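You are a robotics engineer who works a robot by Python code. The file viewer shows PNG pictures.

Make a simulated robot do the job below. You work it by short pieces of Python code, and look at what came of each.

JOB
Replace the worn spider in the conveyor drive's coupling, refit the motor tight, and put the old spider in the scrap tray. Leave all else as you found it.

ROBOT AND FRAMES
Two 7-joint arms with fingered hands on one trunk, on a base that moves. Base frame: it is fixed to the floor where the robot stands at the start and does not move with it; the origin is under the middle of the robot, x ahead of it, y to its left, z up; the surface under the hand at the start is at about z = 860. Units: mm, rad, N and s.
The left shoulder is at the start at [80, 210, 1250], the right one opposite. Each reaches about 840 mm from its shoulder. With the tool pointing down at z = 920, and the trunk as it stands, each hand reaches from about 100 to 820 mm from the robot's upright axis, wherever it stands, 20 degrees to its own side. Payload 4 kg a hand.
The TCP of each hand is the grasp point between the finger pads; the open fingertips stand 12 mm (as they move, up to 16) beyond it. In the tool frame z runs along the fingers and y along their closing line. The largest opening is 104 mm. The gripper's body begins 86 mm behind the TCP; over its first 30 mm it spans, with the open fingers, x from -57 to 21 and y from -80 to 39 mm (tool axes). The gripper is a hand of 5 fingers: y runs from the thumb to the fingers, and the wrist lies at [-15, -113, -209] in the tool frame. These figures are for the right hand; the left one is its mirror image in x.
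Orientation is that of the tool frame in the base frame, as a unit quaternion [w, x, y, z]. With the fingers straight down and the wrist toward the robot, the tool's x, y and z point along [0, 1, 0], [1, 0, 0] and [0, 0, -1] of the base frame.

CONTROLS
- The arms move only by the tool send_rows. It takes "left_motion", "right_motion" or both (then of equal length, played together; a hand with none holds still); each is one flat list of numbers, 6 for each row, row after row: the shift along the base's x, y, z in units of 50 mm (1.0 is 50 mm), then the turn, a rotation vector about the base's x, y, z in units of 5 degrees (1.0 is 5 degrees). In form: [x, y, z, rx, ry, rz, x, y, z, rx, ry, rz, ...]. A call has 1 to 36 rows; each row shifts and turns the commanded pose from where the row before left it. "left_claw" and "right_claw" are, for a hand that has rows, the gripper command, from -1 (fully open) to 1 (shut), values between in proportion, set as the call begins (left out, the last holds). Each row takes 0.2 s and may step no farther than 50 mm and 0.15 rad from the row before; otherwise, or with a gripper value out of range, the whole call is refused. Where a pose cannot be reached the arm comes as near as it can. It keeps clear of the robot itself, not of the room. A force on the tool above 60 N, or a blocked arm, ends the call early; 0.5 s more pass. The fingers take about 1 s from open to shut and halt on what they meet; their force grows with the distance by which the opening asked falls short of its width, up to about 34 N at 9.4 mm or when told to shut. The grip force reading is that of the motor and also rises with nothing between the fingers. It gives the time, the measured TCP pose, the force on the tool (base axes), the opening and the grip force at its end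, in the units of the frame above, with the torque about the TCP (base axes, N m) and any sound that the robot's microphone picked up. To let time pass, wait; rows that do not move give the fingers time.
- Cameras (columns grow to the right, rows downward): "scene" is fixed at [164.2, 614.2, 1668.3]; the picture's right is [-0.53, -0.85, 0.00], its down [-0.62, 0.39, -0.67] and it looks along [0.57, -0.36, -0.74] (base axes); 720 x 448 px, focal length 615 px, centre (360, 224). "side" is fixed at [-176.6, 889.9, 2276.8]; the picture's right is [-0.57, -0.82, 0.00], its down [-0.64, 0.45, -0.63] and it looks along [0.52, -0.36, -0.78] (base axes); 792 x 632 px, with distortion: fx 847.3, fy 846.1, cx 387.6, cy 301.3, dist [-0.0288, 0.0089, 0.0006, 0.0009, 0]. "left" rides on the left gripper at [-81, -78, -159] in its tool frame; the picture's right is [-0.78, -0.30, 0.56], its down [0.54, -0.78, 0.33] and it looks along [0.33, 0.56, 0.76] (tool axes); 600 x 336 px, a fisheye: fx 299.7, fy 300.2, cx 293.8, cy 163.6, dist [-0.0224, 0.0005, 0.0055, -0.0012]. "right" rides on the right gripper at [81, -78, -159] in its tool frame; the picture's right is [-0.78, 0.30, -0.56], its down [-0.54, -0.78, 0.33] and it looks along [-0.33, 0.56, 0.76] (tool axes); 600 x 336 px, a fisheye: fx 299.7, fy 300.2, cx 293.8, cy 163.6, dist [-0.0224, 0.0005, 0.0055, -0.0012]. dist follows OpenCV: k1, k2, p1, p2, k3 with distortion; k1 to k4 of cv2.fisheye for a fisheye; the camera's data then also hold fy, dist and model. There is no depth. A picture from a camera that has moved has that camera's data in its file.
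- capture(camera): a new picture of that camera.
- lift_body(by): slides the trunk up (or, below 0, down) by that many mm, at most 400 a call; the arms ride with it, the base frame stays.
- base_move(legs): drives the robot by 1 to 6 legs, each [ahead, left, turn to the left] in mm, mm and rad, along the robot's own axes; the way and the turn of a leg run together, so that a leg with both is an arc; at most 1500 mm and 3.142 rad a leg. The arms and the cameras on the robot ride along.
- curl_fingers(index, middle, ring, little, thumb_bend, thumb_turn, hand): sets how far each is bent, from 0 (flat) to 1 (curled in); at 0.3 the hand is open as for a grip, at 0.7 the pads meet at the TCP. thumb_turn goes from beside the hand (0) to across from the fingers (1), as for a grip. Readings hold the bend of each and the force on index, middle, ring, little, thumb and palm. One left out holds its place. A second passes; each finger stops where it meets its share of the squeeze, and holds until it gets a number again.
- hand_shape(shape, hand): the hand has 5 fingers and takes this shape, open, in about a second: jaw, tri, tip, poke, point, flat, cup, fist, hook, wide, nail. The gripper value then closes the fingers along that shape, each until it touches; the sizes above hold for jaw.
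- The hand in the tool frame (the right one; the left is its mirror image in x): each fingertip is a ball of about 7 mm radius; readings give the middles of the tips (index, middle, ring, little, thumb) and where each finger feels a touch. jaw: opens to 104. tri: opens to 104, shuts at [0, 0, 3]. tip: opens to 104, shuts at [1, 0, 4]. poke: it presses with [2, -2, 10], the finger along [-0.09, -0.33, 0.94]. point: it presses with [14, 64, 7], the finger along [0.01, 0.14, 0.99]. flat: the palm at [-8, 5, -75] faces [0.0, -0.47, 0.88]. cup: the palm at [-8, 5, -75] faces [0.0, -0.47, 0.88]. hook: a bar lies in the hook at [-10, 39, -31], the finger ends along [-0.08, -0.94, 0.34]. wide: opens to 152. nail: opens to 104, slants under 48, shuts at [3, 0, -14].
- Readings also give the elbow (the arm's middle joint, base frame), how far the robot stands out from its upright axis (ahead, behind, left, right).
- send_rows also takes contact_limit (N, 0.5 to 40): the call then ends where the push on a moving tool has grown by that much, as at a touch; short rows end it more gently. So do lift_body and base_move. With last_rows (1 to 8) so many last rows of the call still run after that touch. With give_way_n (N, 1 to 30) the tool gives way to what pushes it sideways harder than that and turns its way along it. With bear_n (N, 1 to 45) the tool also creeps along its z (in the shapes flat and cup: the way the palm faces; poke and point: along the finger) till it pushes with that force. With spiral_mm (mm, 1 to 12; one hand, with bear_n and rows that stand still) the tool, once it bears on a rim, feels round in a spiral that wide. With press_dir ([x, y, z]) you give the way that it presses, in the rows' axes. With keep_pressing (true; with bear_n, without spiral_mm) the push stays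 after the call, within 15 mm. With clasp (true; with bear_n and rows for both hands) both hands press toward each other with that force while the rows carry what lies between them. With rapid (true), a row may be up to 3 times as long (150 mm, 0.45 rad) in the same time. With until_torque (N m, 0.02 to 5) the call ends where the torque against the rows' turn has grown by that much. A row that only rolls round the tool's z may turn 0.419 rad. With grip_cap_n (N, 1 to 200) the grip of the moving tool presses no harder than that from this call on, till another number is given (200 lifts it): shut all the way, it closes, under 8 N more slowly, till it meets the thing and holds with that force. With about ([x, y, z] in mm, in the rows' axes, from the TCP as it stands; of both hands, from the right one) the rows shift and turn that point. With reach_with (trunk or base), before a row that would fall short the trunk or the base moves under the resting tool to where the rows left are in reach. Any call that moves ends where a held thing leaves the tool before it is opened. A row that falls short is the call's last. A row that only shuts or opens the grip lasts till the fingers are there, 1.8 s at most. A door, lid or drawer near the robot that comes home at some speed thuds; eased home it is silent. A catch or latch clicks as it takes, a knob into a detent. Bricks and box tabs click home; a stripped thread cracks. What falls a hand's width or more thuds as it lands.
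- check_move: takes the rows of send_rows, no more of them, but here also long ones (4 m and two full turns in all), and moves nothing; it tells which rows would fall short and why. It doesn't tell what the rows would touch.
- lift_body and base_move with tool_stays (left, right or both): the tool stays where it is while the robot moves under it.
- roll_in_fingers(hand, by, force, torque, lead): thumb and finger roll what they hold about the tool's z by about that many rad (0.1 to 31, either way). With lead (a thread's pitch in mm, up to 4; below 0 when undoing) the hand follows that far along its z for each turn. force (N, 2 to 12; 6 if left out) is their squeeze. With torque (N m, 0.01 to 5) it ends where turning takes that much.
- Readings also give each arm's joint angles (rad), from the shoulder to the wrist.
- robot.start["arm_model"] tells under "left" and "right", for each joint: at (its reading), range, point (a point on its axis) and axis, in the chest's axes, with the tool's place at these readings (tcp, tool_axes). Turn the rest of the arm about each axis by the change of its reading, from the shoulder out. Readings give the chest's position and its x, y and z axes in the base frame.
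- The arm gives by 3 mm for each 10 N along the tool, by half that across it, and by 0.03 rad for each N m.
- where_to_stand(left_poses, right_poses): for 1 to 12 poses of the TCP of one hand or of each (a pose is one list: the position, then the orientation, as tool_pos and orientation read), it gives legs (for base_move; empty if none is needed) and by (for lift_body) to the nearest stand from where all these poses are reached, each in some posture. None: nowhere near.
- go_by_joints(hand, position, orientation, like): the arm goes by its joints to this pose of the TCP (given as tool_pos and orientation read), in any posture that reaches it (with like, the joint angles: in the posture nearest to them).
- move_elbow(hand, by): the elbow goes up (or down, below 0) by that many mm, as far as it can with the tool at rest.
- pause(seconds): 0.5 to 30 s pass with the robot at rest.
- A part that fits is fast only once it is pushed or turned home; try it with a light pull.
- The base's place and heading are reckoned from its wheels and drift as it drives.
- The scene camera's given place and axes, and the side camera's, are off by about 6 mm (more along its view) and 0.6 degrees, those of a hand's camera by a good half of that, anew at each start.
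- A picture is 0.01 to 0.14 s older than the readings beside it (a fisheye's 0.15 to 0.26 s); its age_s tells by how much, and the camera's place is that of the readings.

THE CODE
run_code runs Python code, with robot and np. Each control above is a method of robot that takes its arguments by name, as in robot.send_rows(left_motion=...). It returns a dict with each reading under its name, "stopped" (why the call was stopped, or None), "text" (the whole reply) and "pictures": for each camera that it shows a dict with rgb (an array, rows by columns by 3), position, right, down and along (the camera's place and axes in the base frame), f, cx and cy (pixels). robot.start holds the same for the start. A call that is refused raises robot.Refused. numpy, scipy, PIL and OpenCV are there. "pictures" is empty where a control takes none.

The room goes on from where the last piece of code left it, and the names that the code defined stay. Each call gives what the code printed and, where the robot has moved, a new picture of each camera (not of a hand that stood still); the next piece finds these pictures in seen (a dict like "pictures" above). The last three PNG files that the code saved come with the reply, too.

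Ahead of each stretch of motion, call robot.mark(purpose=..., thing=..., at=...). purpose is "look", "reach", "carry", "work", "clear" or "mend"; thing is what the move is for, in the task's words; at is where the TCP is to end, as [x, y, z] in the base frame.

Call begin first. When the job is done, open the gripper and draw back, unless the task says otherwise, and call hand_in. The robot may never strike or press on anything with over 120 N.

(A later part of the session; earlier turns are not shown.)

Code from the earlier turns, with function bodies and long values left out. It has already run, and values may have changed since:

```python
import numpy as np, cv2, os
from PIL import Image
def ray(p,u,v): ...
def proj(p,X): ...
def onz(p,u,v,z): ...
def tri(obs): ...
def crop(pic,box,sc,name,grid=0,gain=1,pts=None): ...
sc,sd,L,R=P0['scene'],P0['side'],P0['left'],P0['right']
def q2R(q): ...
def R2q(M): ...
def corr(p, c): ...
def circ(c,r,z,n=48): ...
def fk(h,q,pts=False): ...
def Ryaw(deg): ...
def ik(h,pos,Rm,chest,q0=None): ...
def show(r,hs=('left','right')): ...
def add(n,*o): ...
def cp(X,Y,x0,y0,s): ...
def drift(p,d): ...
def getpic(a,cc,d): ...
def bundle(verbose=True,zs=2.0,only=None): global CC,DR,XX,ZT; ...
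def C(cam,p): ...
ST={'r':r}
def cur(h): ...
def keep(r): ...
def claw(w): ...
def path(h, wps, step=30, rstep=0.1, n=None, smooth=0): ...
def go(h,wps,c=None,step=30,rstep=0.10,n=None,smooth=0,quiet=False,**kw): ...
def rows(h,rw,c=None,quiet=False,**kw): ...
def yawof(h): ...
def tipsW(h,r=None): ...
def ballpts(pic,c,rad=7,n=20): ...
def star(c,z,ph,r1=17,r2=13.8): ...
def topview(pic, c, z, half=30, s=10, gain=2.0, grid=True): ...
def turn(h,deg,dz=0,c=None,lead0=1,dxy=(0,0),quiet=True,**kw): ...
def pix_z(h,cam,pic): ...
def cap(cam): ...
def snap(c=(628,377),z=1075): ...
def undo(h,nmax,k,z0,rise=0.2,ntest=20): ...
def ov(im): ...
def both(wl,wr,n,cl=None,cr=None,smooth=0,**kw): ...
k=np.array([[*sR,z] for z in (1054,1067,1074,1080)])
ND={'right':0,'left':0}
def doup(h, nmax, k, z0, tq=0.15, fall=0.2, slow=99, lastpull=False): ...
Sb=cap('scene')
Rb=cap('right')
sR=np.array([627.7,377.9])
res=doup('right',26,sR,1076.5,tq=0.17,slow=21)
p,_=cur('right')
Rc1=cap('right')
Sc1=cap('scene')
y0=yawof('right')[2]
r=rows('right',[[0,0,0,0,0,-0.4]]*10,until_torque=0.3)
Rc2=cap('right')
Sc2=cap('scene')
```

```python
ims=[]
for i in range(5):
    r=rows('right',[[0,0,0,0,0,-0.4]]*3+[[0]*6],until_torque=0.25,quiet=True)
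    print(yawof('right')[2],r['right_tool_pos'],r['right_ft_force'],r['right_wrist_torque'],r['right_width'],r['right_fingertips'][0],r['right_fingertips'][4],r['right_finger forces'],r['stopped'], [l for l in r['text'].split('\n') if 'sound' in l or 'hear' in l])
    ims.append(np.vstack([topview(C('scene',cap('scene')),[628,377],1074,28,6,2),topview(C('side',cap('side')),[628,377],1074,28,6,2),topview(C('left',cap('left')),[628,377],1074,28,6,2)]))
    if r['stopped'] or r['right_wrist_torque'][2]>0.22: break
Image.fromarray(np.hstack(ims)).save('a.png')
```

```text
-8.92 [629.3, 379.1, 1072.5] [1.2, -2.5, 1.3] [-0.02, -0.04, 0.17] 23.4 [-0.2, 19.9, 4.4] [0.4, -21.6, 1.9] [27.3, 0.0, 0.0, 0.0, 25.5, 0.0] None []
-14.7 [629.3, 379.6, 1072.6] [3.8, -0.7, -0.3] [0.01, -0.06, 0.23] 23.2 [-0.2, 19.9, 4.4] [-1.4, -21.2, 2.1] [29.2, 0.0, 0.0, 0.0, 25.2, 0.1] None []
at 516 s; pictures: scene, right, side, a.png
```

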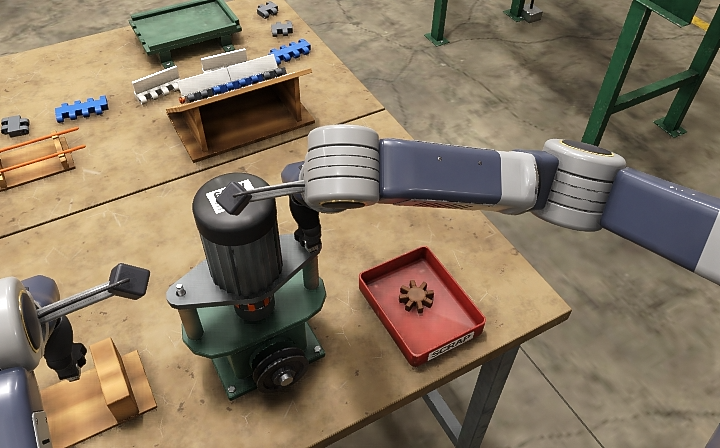

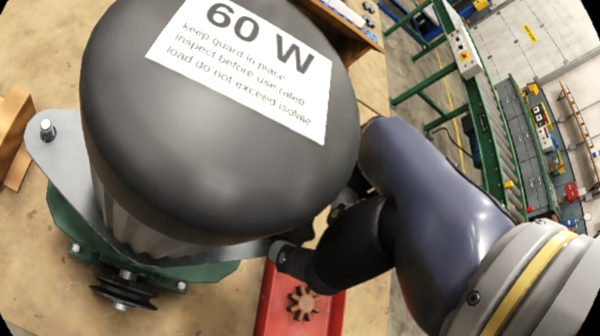

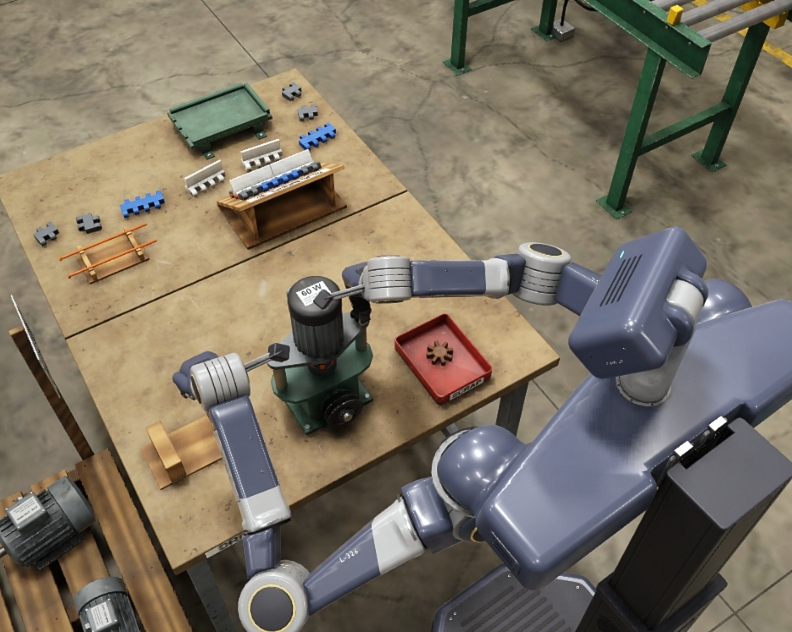

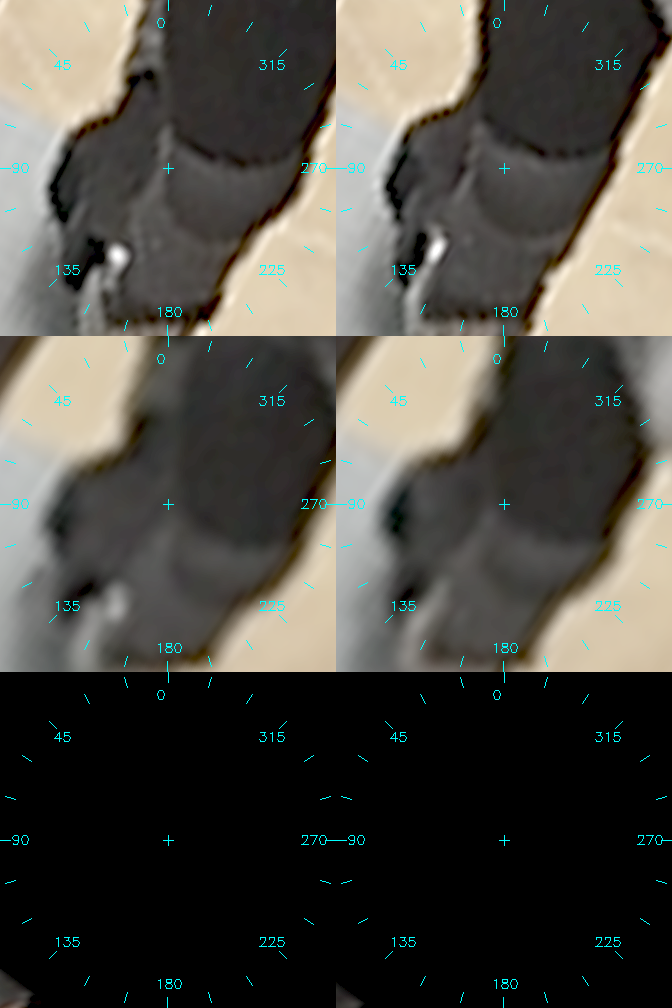

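```python
r=rows('right',[[0,0,0,0,0,-0.4]]*3+[[0]*6],quiet=True)
print(yawof('right')[2],r['right_ft_force'],r['right_wrist_torque'],r['right_width'],r['right_fingertips'][0],r['right_fingertips'][4],r['stopped'],r['text'][-120:])
Sd1=cap('scene')
robot.mark(purpose='clear',thing='right star knob of the motor',at=[630,300,1130])
r=rows('right',[[0]*6],c=claw(50))
Sd2=cap('scene')
Image.fromarray(np.hstack([topview(C('scene',x),[628,377],1074,28,8,2) for x in (sc,Sd1,Sd2)])).save('a.png')
```

```text
-20.36 [2.7, 0.6, 0.3] [0.01, -0.07, 0.3] 23.2 [-0.2, 19.9, 4.4] [-3.1, -21.2, 2.9] None est position: [84.4, 287.5, 1250.9]
chest axes: [[1.0, -0.0046, -0.0039], [0.0046, 1.0, -0.0019], [0.0039, 0.0019, 1.0]]
stopped: None clock 518.5
right pos [627.6, 379.4, 1073.6] q [0.0, 0.824, 0.566, 0.004] F [0.7, 0.8, 0.8] T [0.03, 0.0, 0.0] w 50.4 g 0.0 ff [0.1, 0.1, 0.0, 0.0, 0.1, 0.1]
at 518 s; pictures: scene, right, side, a.png
```

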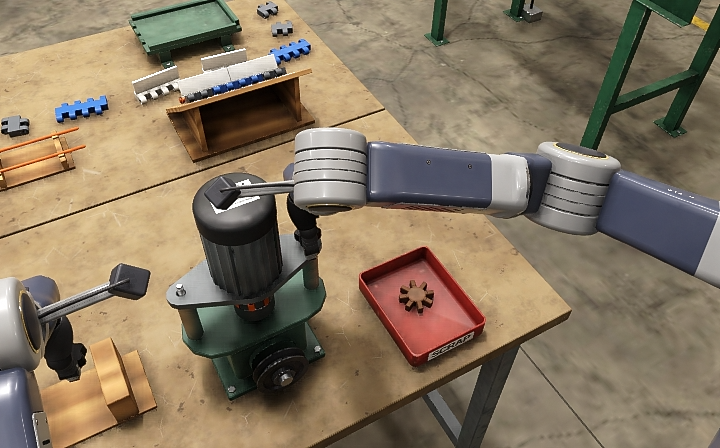

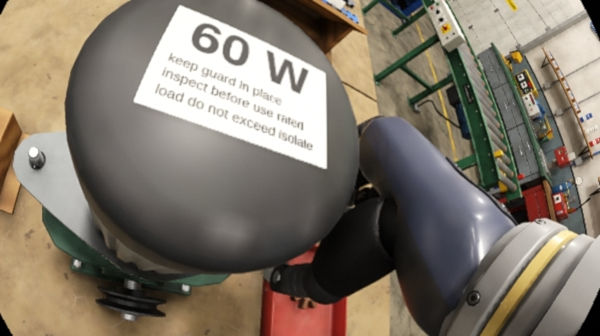

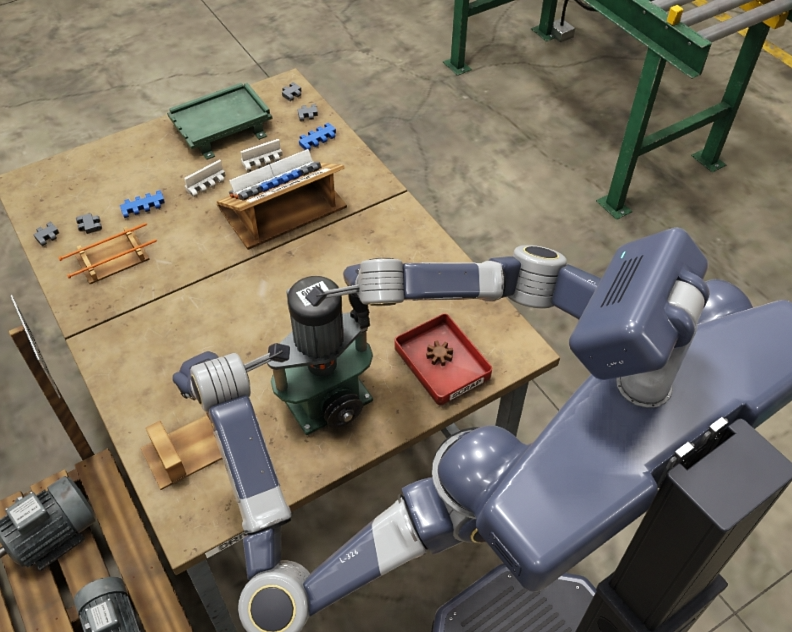

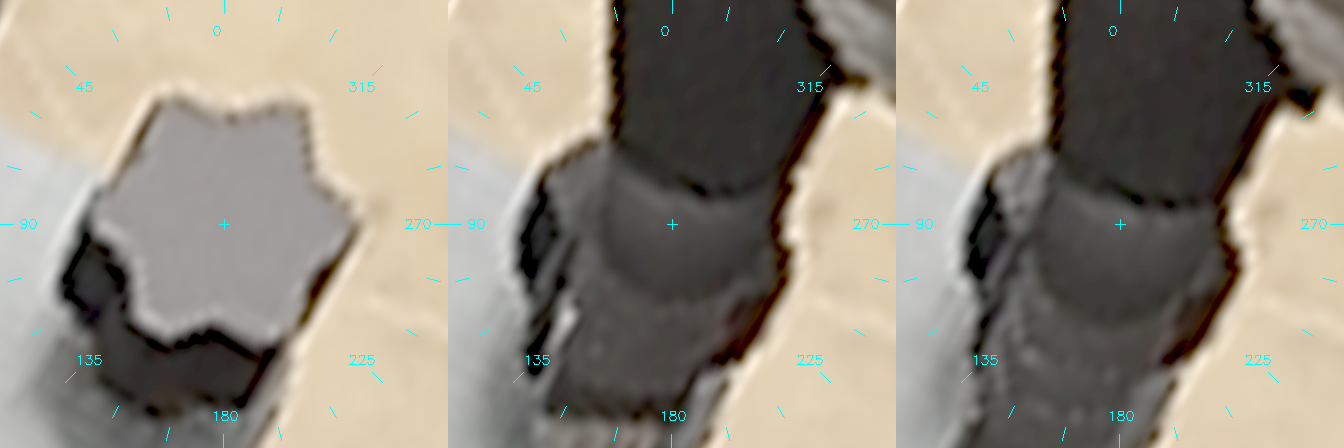

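```python
robot.mark(purpose='work',thing='right star knob of the motor',at=[628,379,1073])
r=rows('right',[[0]*6],c=claw(16),quiet=True); print(yawof('right')[2],r['right_wrist_torque'],r['right_ft_force'],r['right_fingertips'][0],r['right_fingertips'][4])
Se0=cap('scene')
r=rows('right',[[0,0,0,0,0,0.25]]*7,until_torque=0.14,quiet=True)
print(yawof('right')[2],r['right_ft_force'],r['right_wrist_torque'],r['right_width'],r['right_fingertips'][0],r['right_fingertips'][4],r['stopped'])
Se1=cap('scene')
Image.fromarray(np.hstack([topview(C('scene',x),[628,377],1074,28,8,2) for x in (Sd1,Se0,Se1)])).save('a.png')
```

```text
-21.03 [-0.02, -0.01, 0.02] [1.9, 0.7, 0.0] [0.2, 20.4, 3.7] [1.5, -19.9, 2.4]
-16.42 [-0.2, 0.9, -0.7] [0.01, -0.02, -0.14] 24.7 [0.2, 20.4, 3.7] [3.0, -20.1, 1.8] stopped in row 5 (right hand): the torque grew by the amount asked; the commanded pose is now the measured one
at 522 s; pictures: scene, right, side, a.png
```

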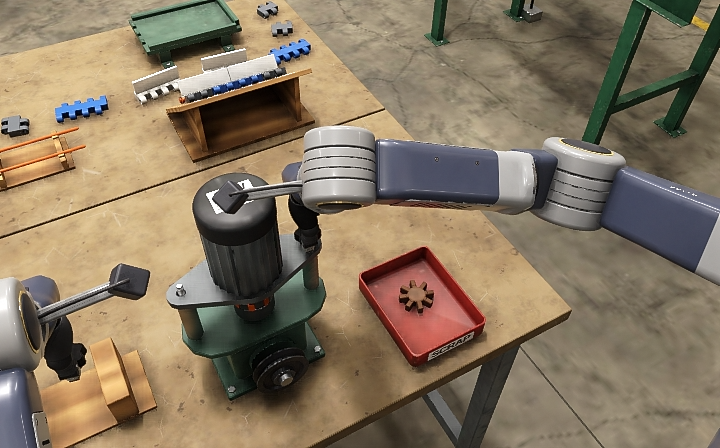

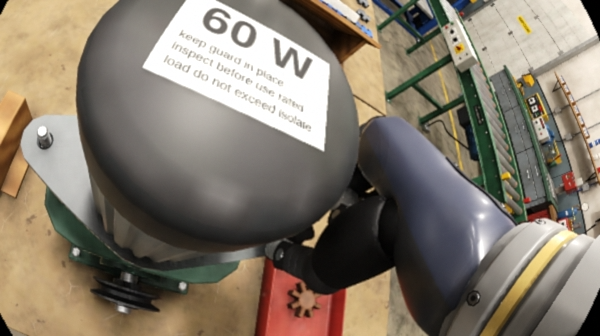

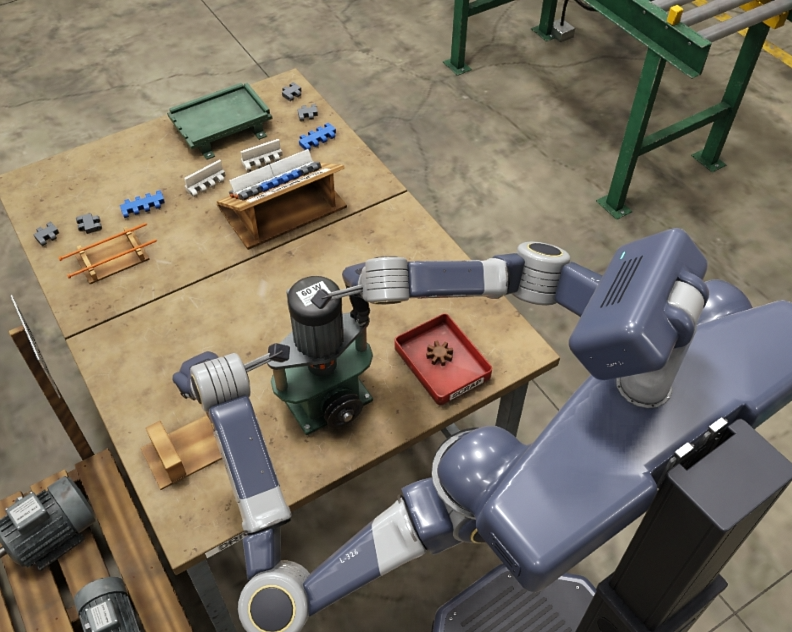

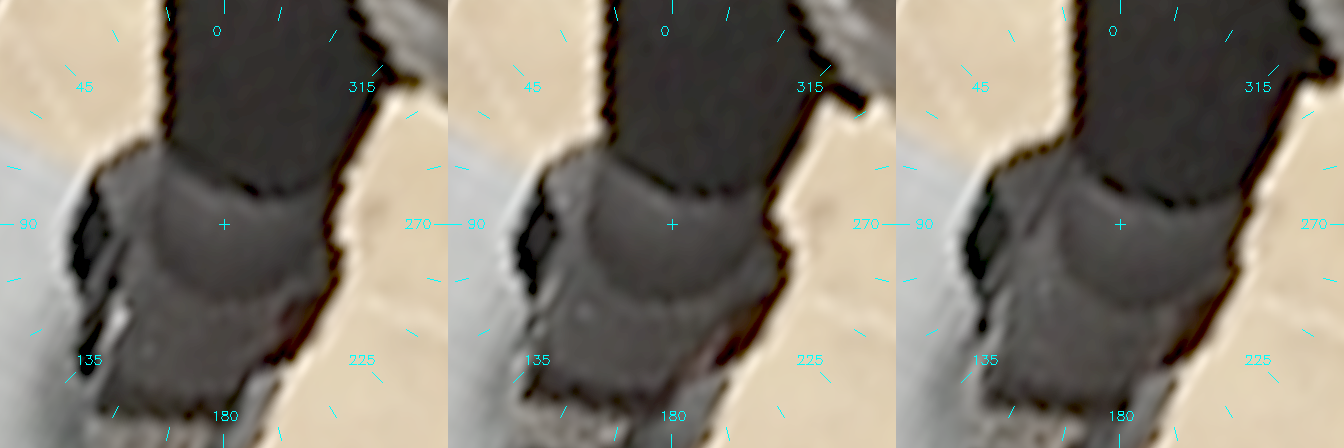

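```python
r=rows('right',[[0,0,0,0,0,-0.4]]*8,until_torque=0.46,quiet=True)
print(yawof('right')[2],r['right_ft_force'],r['right_wrist_torque'],r['right_width'],r['right_fingertips'][0],r['right_fingertips'][4],r['stopped'],r['text'][-100:])
robot.mark(purpose='clear',thing='right star knob of the motor',at=[590,230,1150])
r=rows('right',[[0]*6,[0,0,.15,0,0,0],[0,-0.04,.4,0,0,0]],c=claw(52))
robot.mark(purpose='carry',thing='left star knob of the motor',at=[638,549,1077])
sL=np.array([638.3,548.7]); 
ft=np.array(ST['r']['left_fingertips']); print(ft[0],ft[4],ST['r']['left_width'])
off=Ryaw(-3)@np.array([(ft[0,0]+ft[4,0])/2,(ft[0,1]+ft[4,1])/2+0.6,0]); print(off)
GL=sL-off[:2]
pr,_=cur('right')
r=go('right',[([622,335,1125],Ryaw(-8)),([590,230,1150],Ryaw(5))],step=30,smooth=1)
r=go('left',[([620,600,1112],None),([*GL,1112],Ryaw(-3)),([*GL,1094],None)],step=22,smooth=1); print(r['left_fingertips'],yawof('left'))
Lb=cap('left');Sb=cap('scene');Db=cap('side')
k=np.array([[*sL,z] for z in (1054,1067,1074,1097)])
Image.fromarray(np.hstack([crop(C('left',Lb),(265,175,365,275),7,None,20,2,k),crop(C('scene',Sb),(155,255,205,305),14,None,10,1.7,k-[0.5,1,0])])).save('a.png')
Image.fromarray(np.hstack([crop(sc,(282,205,332,255),12,None,10,1.7),crop(Sb,(282,205,332,255),12,None,10,1.7)])).save('b.png')
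```

```text
-31.95 [1.8, 4.4, -1.0] [0.0, -0.06, 0.08] 25.7 [2.0, 21.2, 4.8] [-4.2, -19.9, 2.1] None  288.1, 1251.2]
chest axes: [[1.0, -0.0046, -0.0034], [0.0046, 1.0, -0.0029], [0.0034, 0.0028, 1.0]]
stopped: None clock 527.0
right pos [626.9, 378.6, 1102.3] q [0.001, 0.875, 0.485, 0.002] F [-1.1, -0.3, 0.3] T [0.0, 0.01, -0.01] w 51.7 g 0.0 ff [0.1, 0.0, 0.0, 0.0, 0.0, 0.0]
[-0.2 19.9  3.8] [  0.  -20.2   3.1] 25.4
[ 0.4441497  -0.12341413  0.        ]
stopped: None clock 529.5
right pos [591.4, 229.4, 1148.2] q [0.0, 0.676, 0.736, 0.001] F [0.1, -1.0, 0.2] T [-0.01, 0.0, -0.01] w 51.7 g 0.0 ff [0.0, 0.0, 0.0, 0.1, 0.0, 0.1]
stopped: None clock 531.6
left pos [637.2, 548.8, 1093.6] q [-0.001, 0.726, 0.688, -0.001] F [0.0, 0.2, -0.6] T [-0.02, -0.02, 0.01] w 25.4 g 19.4 ff [18.7, 0.1, 0.0, 0.0, 18.5, 0.0]
[[-0.2, 19.9, 3.8], [8.2, -3.2, -57.7], [25.4, -4.6, -64.4], [36.4, -4.2, -70.6], [0.0, -20.2, 3.1]] [ 0.    0.16 -3.08]
at 532 s; pictures: scene, right, left, side, a.png, b.png
```

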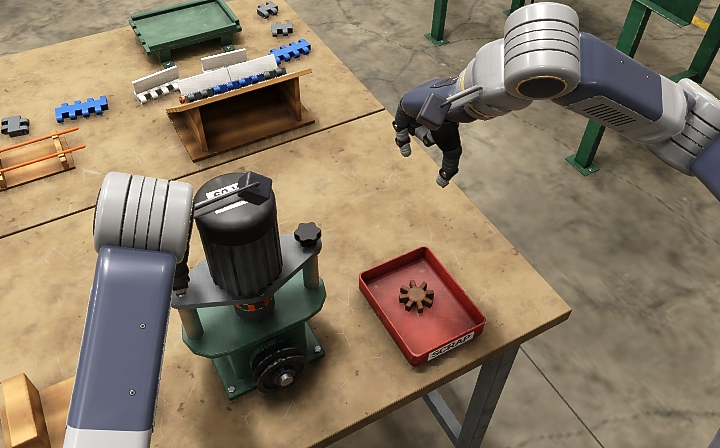

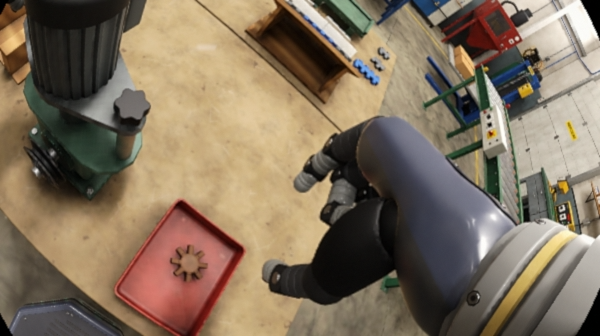

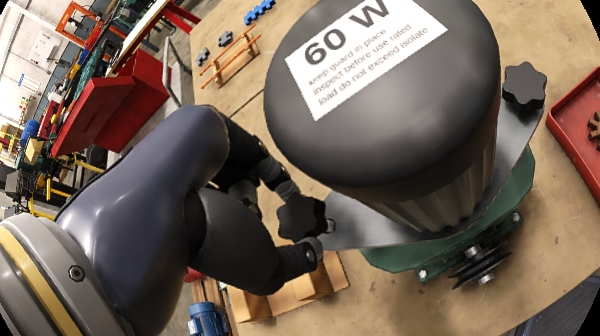

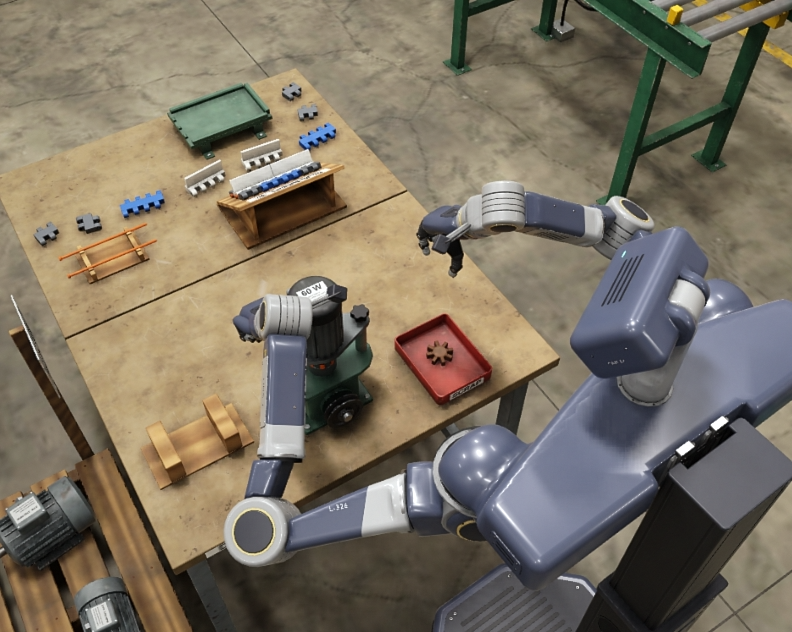

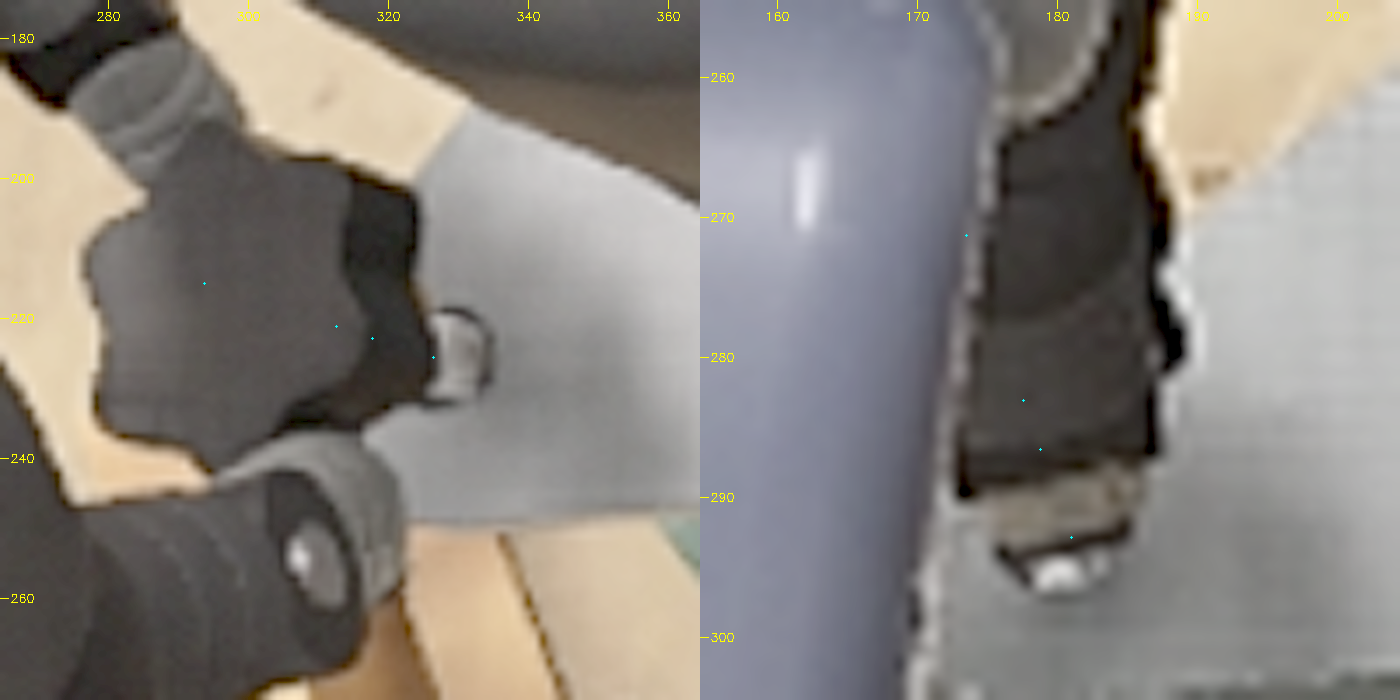

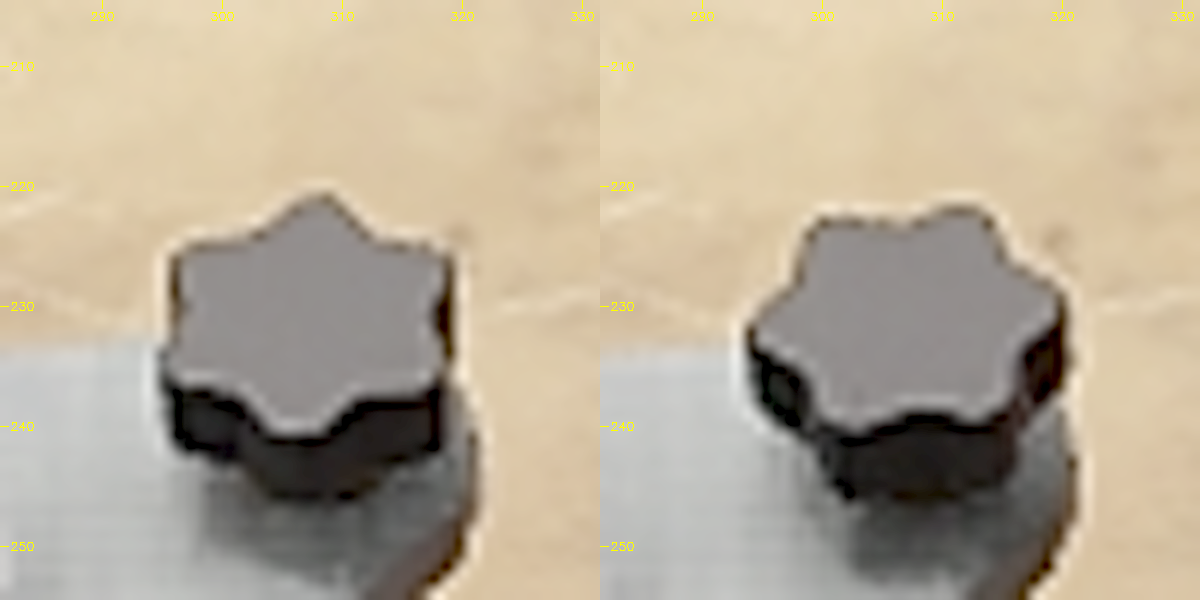

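```python
def ann(im,phs):
    n=im.shape[0]; s=n/56
    for a in range(60,100,10):
        t=np.radians(a); cv2.line(im,(int(n/2-np.sin(t)*s*18),int(n/2-np.cos(t)*s*18)),(int(n/2-np.sin(t)*s*22),int(n/2-np.cos(t)*s*22)),(255,0,0),1)
    return im
ims=[ann(topview(C('scene',x),[627.6,377.3],1074,28,8,2),0) for x in (sc,Sc1,Sc2,Sd1,Se0,Se1,Sb,Sb)]
ims[-1]=ann(topview(C('right',cap('right')),[627.6,377.3],1074,28,8,2),0)
Image.fromarray(np.vstack([np.hstack(ims[:4]),np.hstack(ims[4:])])).save('a.png')
Lbc=C('left',Lb)
hole=onz(Lbc,*cp(452,358,265,175,7),1054); top=onz(Lbc,*cp(222,298,265,175,7),1093.6+2.5); print(hole,top,top-hole)
top=onz(Lbc,*cp(222,298,265,175,7),1093.6+1); print(top-hole)
Image.fromarray(np.hstack([topview(Lbc,sL,1096,28,10,2.2),topview(Lbc,sL,1054,28,10,2.2)])).save('b.png')
```

```text
[ 637.03045907  546.7515992  1054.        ] [ 636.52586687  548.08041979 1096.1       ] [-0.5045922   1.32882059 42.1       ]
[ 0.27737661  2.07206242 40.6       ]
at 532 s; pictures: a.png, b.png
```

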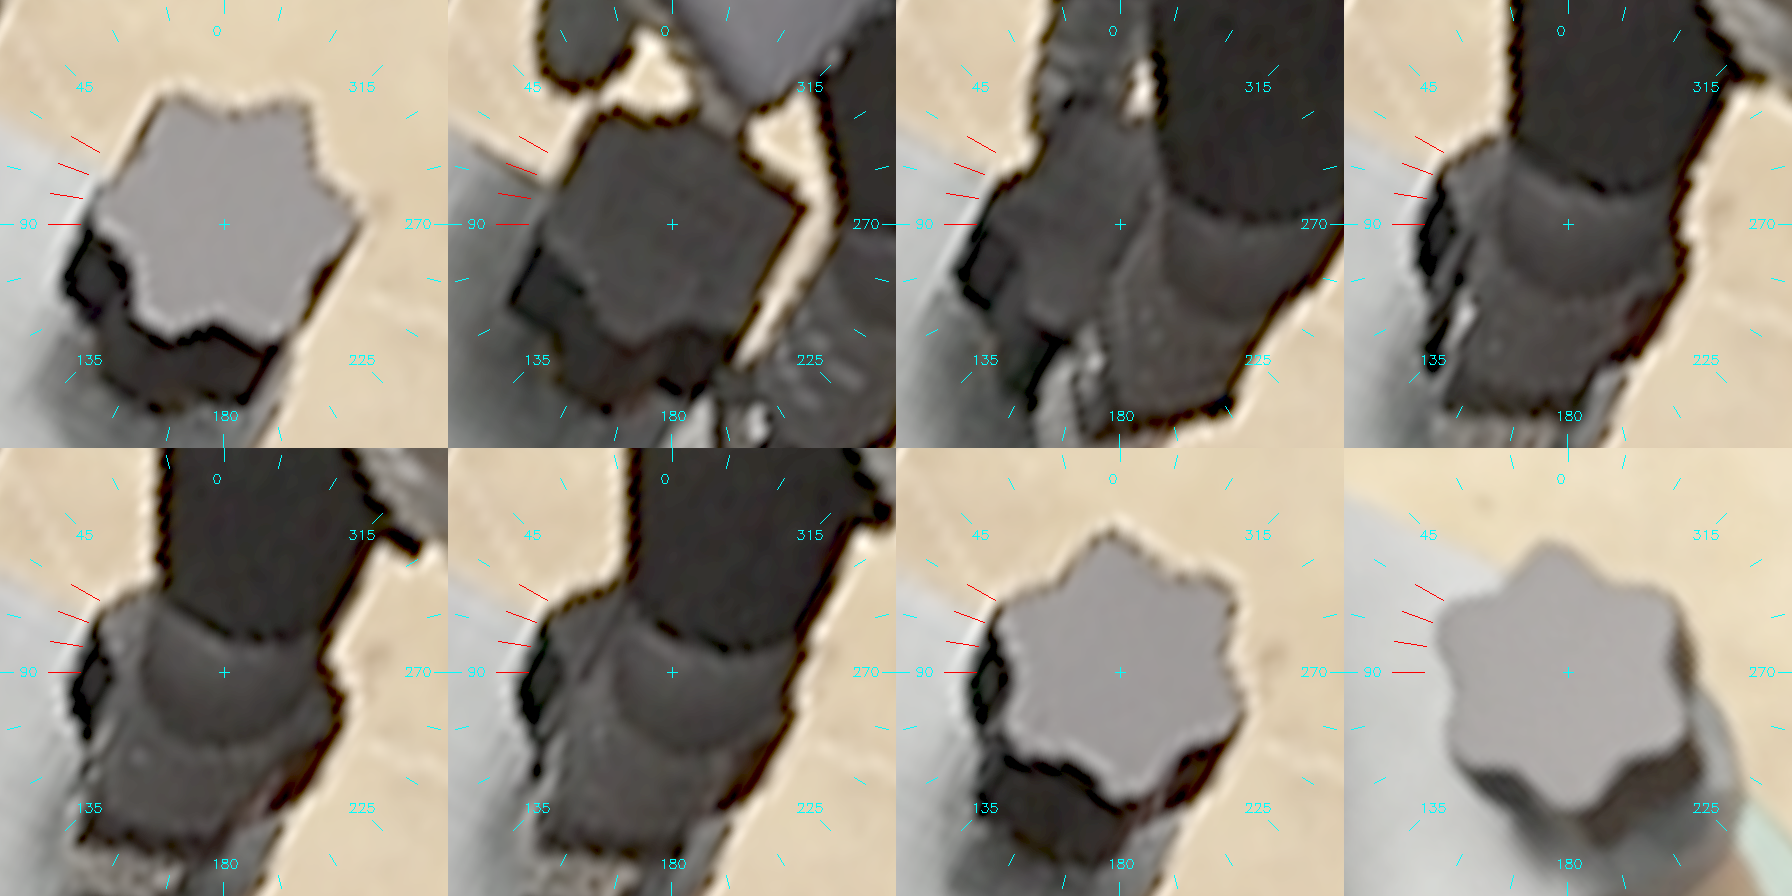

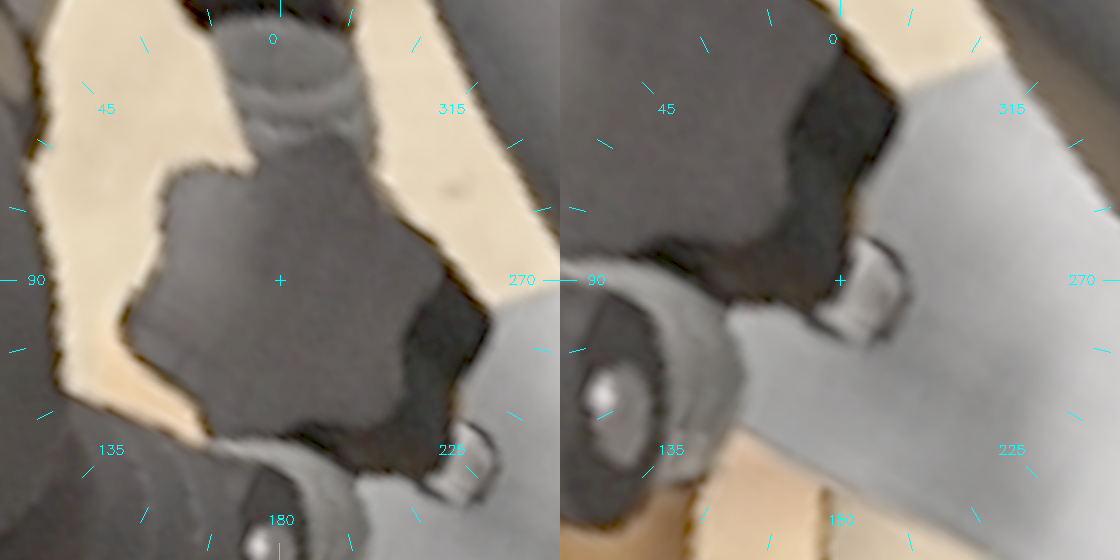

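```python
robot.mark(purpose='work',thing='left star knob of the motor',at=[638,549,1073])
r=rows('left',[[0.6/50,-0.6/50,-1/50,0,0,0]]+[[0,0,-2/50,0,0,0]]*10,contact_limit=3); print(r['left_fingertips'],r['text'][-200:])
Lb=cap('left'); Lbc=C('left',Lb)
k=np.array([[*sL,z] for z in (1054,1067,1074,1080)])
Image.fromarray(np.hstack([crop(Lbc,(265,175,365,275),7,None,20,2,k),topview(Lbc,sL,1080,35,10,2.2)])).save('a.png')
```

```text
stopped: stopped in row 7 (left hand): the force on the tool changed by as much as was asked; the commanded pose now lies on the row's line, as far along as the tool got clock 533.6
left pos [638.5, 547.8, 1084.9] q [-0.001, 0.726, 0.688, 0.0] F [1.6, -0.1, -0.7] T [0.0, -0.04, 0.01] w 25.2 g 19.7 ff [19.1, 0.0, 0.0, 0.0, 17.3, 0.0]
[[-0.2, 19.9, 3.8], [8.2, -3.2, -57.7], [25.4, -4.6, -64.4], [36.4, -4.2, -70.6], [1.7, -20.7, 2.9]] , 1.0, -0.0007], [0.0034, 0.0007, 1.0]]
stopped in row 7 (left hand): the force on the tool changed by as much as was asked; the commanded pose now lies on the row's line, as far along as the tool got
at 534 s; pictures: scene, left, side, a.png
```

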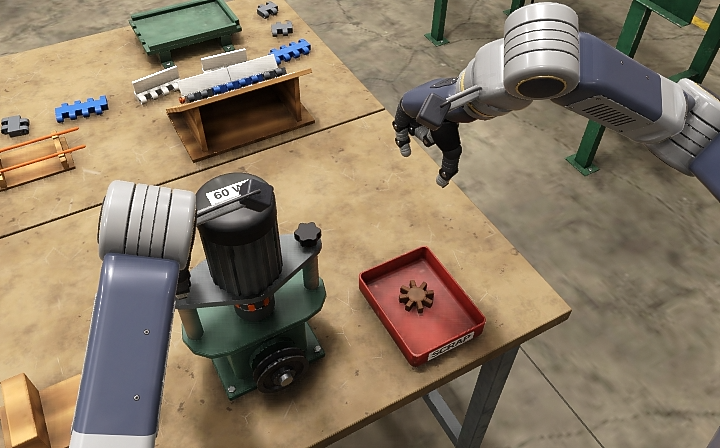

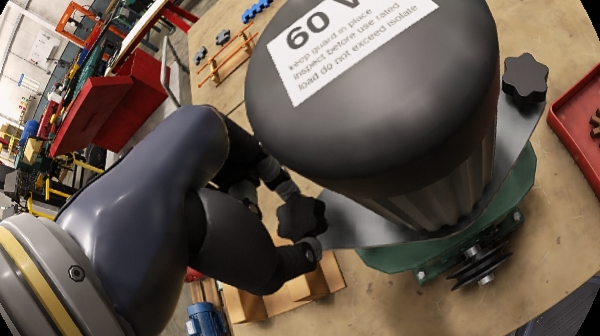

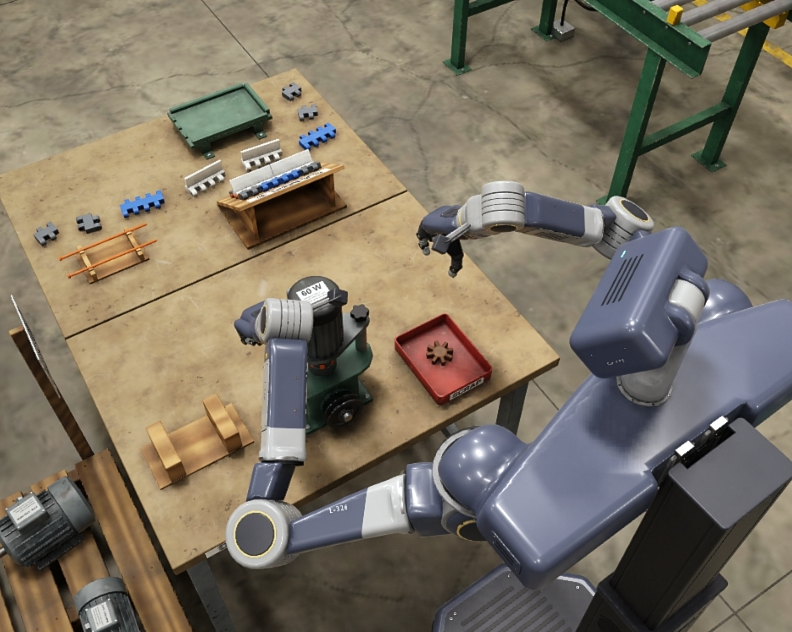

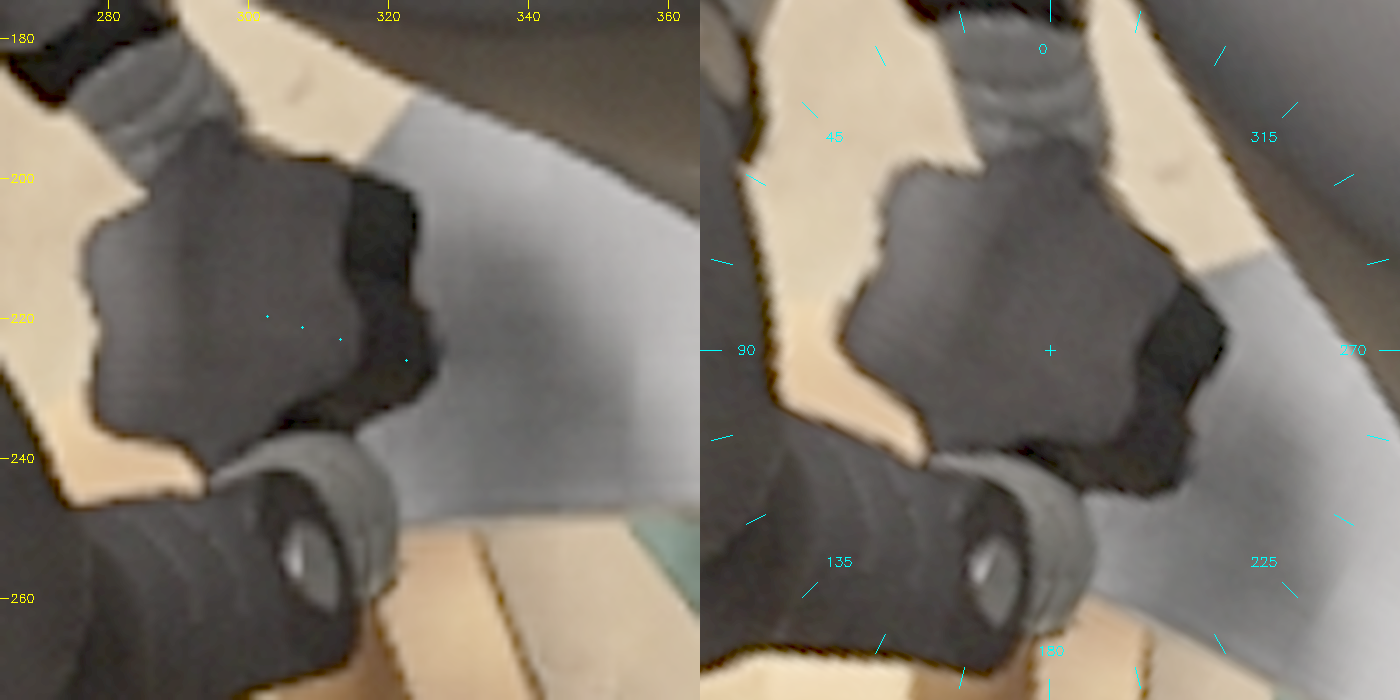

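```python
r=rows('left',[[0.6/50,0.2/50,-1.5/50,0,0,0]]+[[0,0,-1.5/50,0,0,0]]*7,contact_limit=5); print(r['left_fingertips'],r['text'][-200:])
Lb=cap('left'); Lbc=C('left',Lb)
Image.fromarray(np.hstack([crop(Lbc,(265,175,365,275),7,None,20,2,k),topview(Lbc,sL,1080,35,10,2.2)])).save('a.png')
```

```text
stopped: stopped in row 8 (left hand): the force on the tool changed by as much as was asked; the commanded pose now lies on the row's line, as far along as the tool got clock 535.8
left pos [639.9, 547.4, 1077.1] q [0.002, 0.727, 0.687, 0.002] F [1.3, -1.2, 0.7] T [0.04, -0.04, -0.02] w 25.1 g 18.7 ff [18.8, 0.1, 0.0, 0.0, 17.8, 0.0]
[[-0.2, 19.9, 3.8], [8.2, -3.2, -57.7], [25.4, -4.6, -64.4], [36.4, -4.2, -70.6], [-0.2, -21.0, 3.0]] 6, 1.0, -0.0004], [0.003, 0.0004, 1.0]]
stopped in row 8 (left hand): the force on the tool changed by as much as was asked; the commanded pose now lies on the row's line, as far along as the tool got
at 536 s; pictures: scene, left, side, a.png
```

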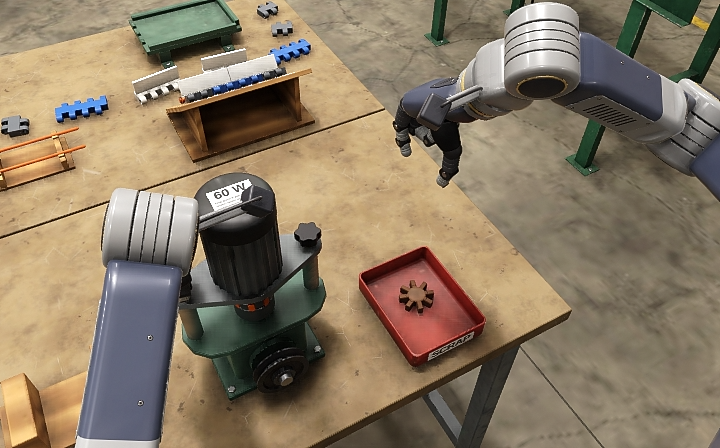

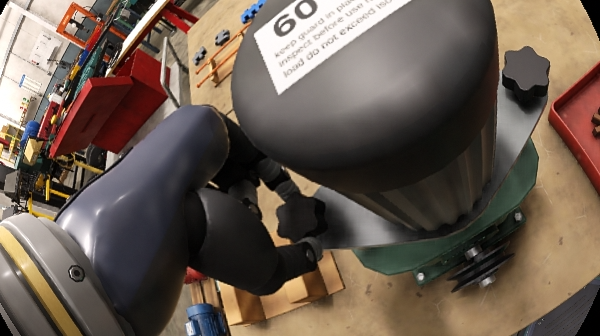

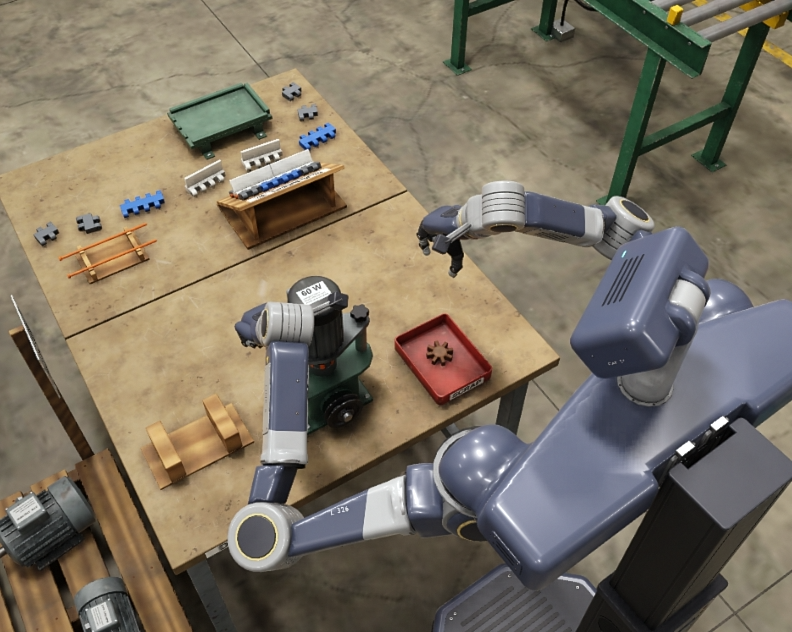

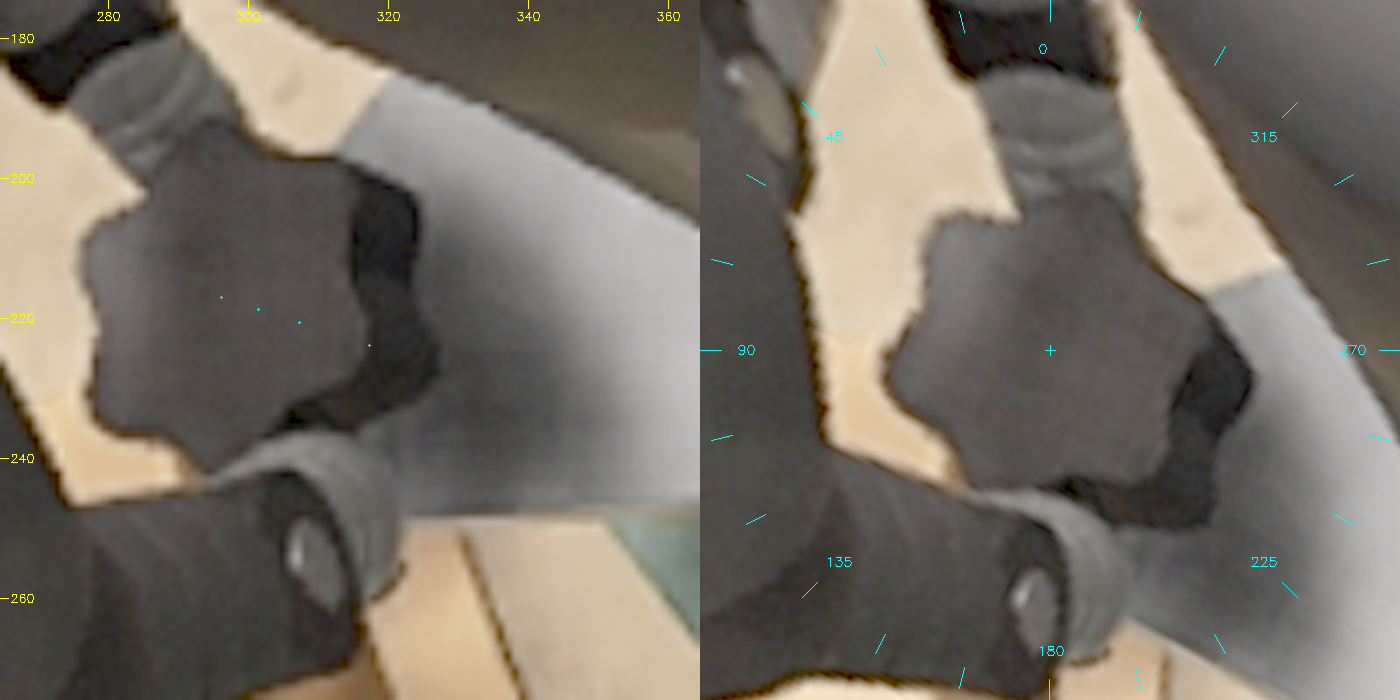

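```python
sL=np.array([638.8,548.4])
r=turn('left',-30,-1.2,lead0=0,until_torque=0.17); ND['left']=0
if not r['stopped']:
    res=doup('left',3,sL,1076.5,tq=0.17,lastpull=True); print(res,ND)
```

```text
l  -30 t0.8 p [638.8, 549.6, 1076.5] yaw -33.13 F [0.1, -0.9, 2.6] Tz 0.0 w 25.5 ff [19.5, 0.0, 0.0, 0.0, 18.1, 0.1] 
l  +60 t2.7 p [639.2, 547.6, 1075.2] yaw 26.91 F [1.0, 0.0, 0.9] Tz 0.0 w 44.2 ff [0.0, 0.0, 0.1, 0.0, 0.0, 0.1] 
l  -60 t1.9 p [639.0, 548.8, 1073.6] yaw -32.93 F [0.6, 1.6, 0.2] Tz 0.03 w 25.2 ff [16.5, 0.0, 0.0, 0.0, 16.2, 0.0] 
l  +60 t2.4 p [638.1, 547.6, 1075.2] yaw 27.07 F [0.6, -0.8, 0.2] Tz 0.01 w 44.3 ff [0.0, 0.1, 0.0, 0.0, 0.1, 0.1] 
l  -60 t2.0 p [640.3, 548.4, 1075.0] yaw -33.13 F [2.0, 1.3, 1.2] Tz 0.03 w 26.0 ff [13.3, 0.1, 0.0, 0.1, 11.9, 0.0] 
l  +60 t2.2 p [638.5, 547.7, 1075.5] yaw 26.81 F [0.1, 0.1, -0.5] Tz 0.01 w 44.3 ff [0.0, 0.1, 0.0, 0.0, 0.0, 0.0] 
l  -60 t1.9 p [639.5, 548.6, 1075.6] yaw -33.03 F [-0.7, -2.3, -1.0] Tz -0.01 w 25.2 ff [18.5, 0.0, 0.0, 0.0, 17.5, 0.0] 
False {'right': 24, 'left': 3}
at 550 s; pictures: scene, left, side
```

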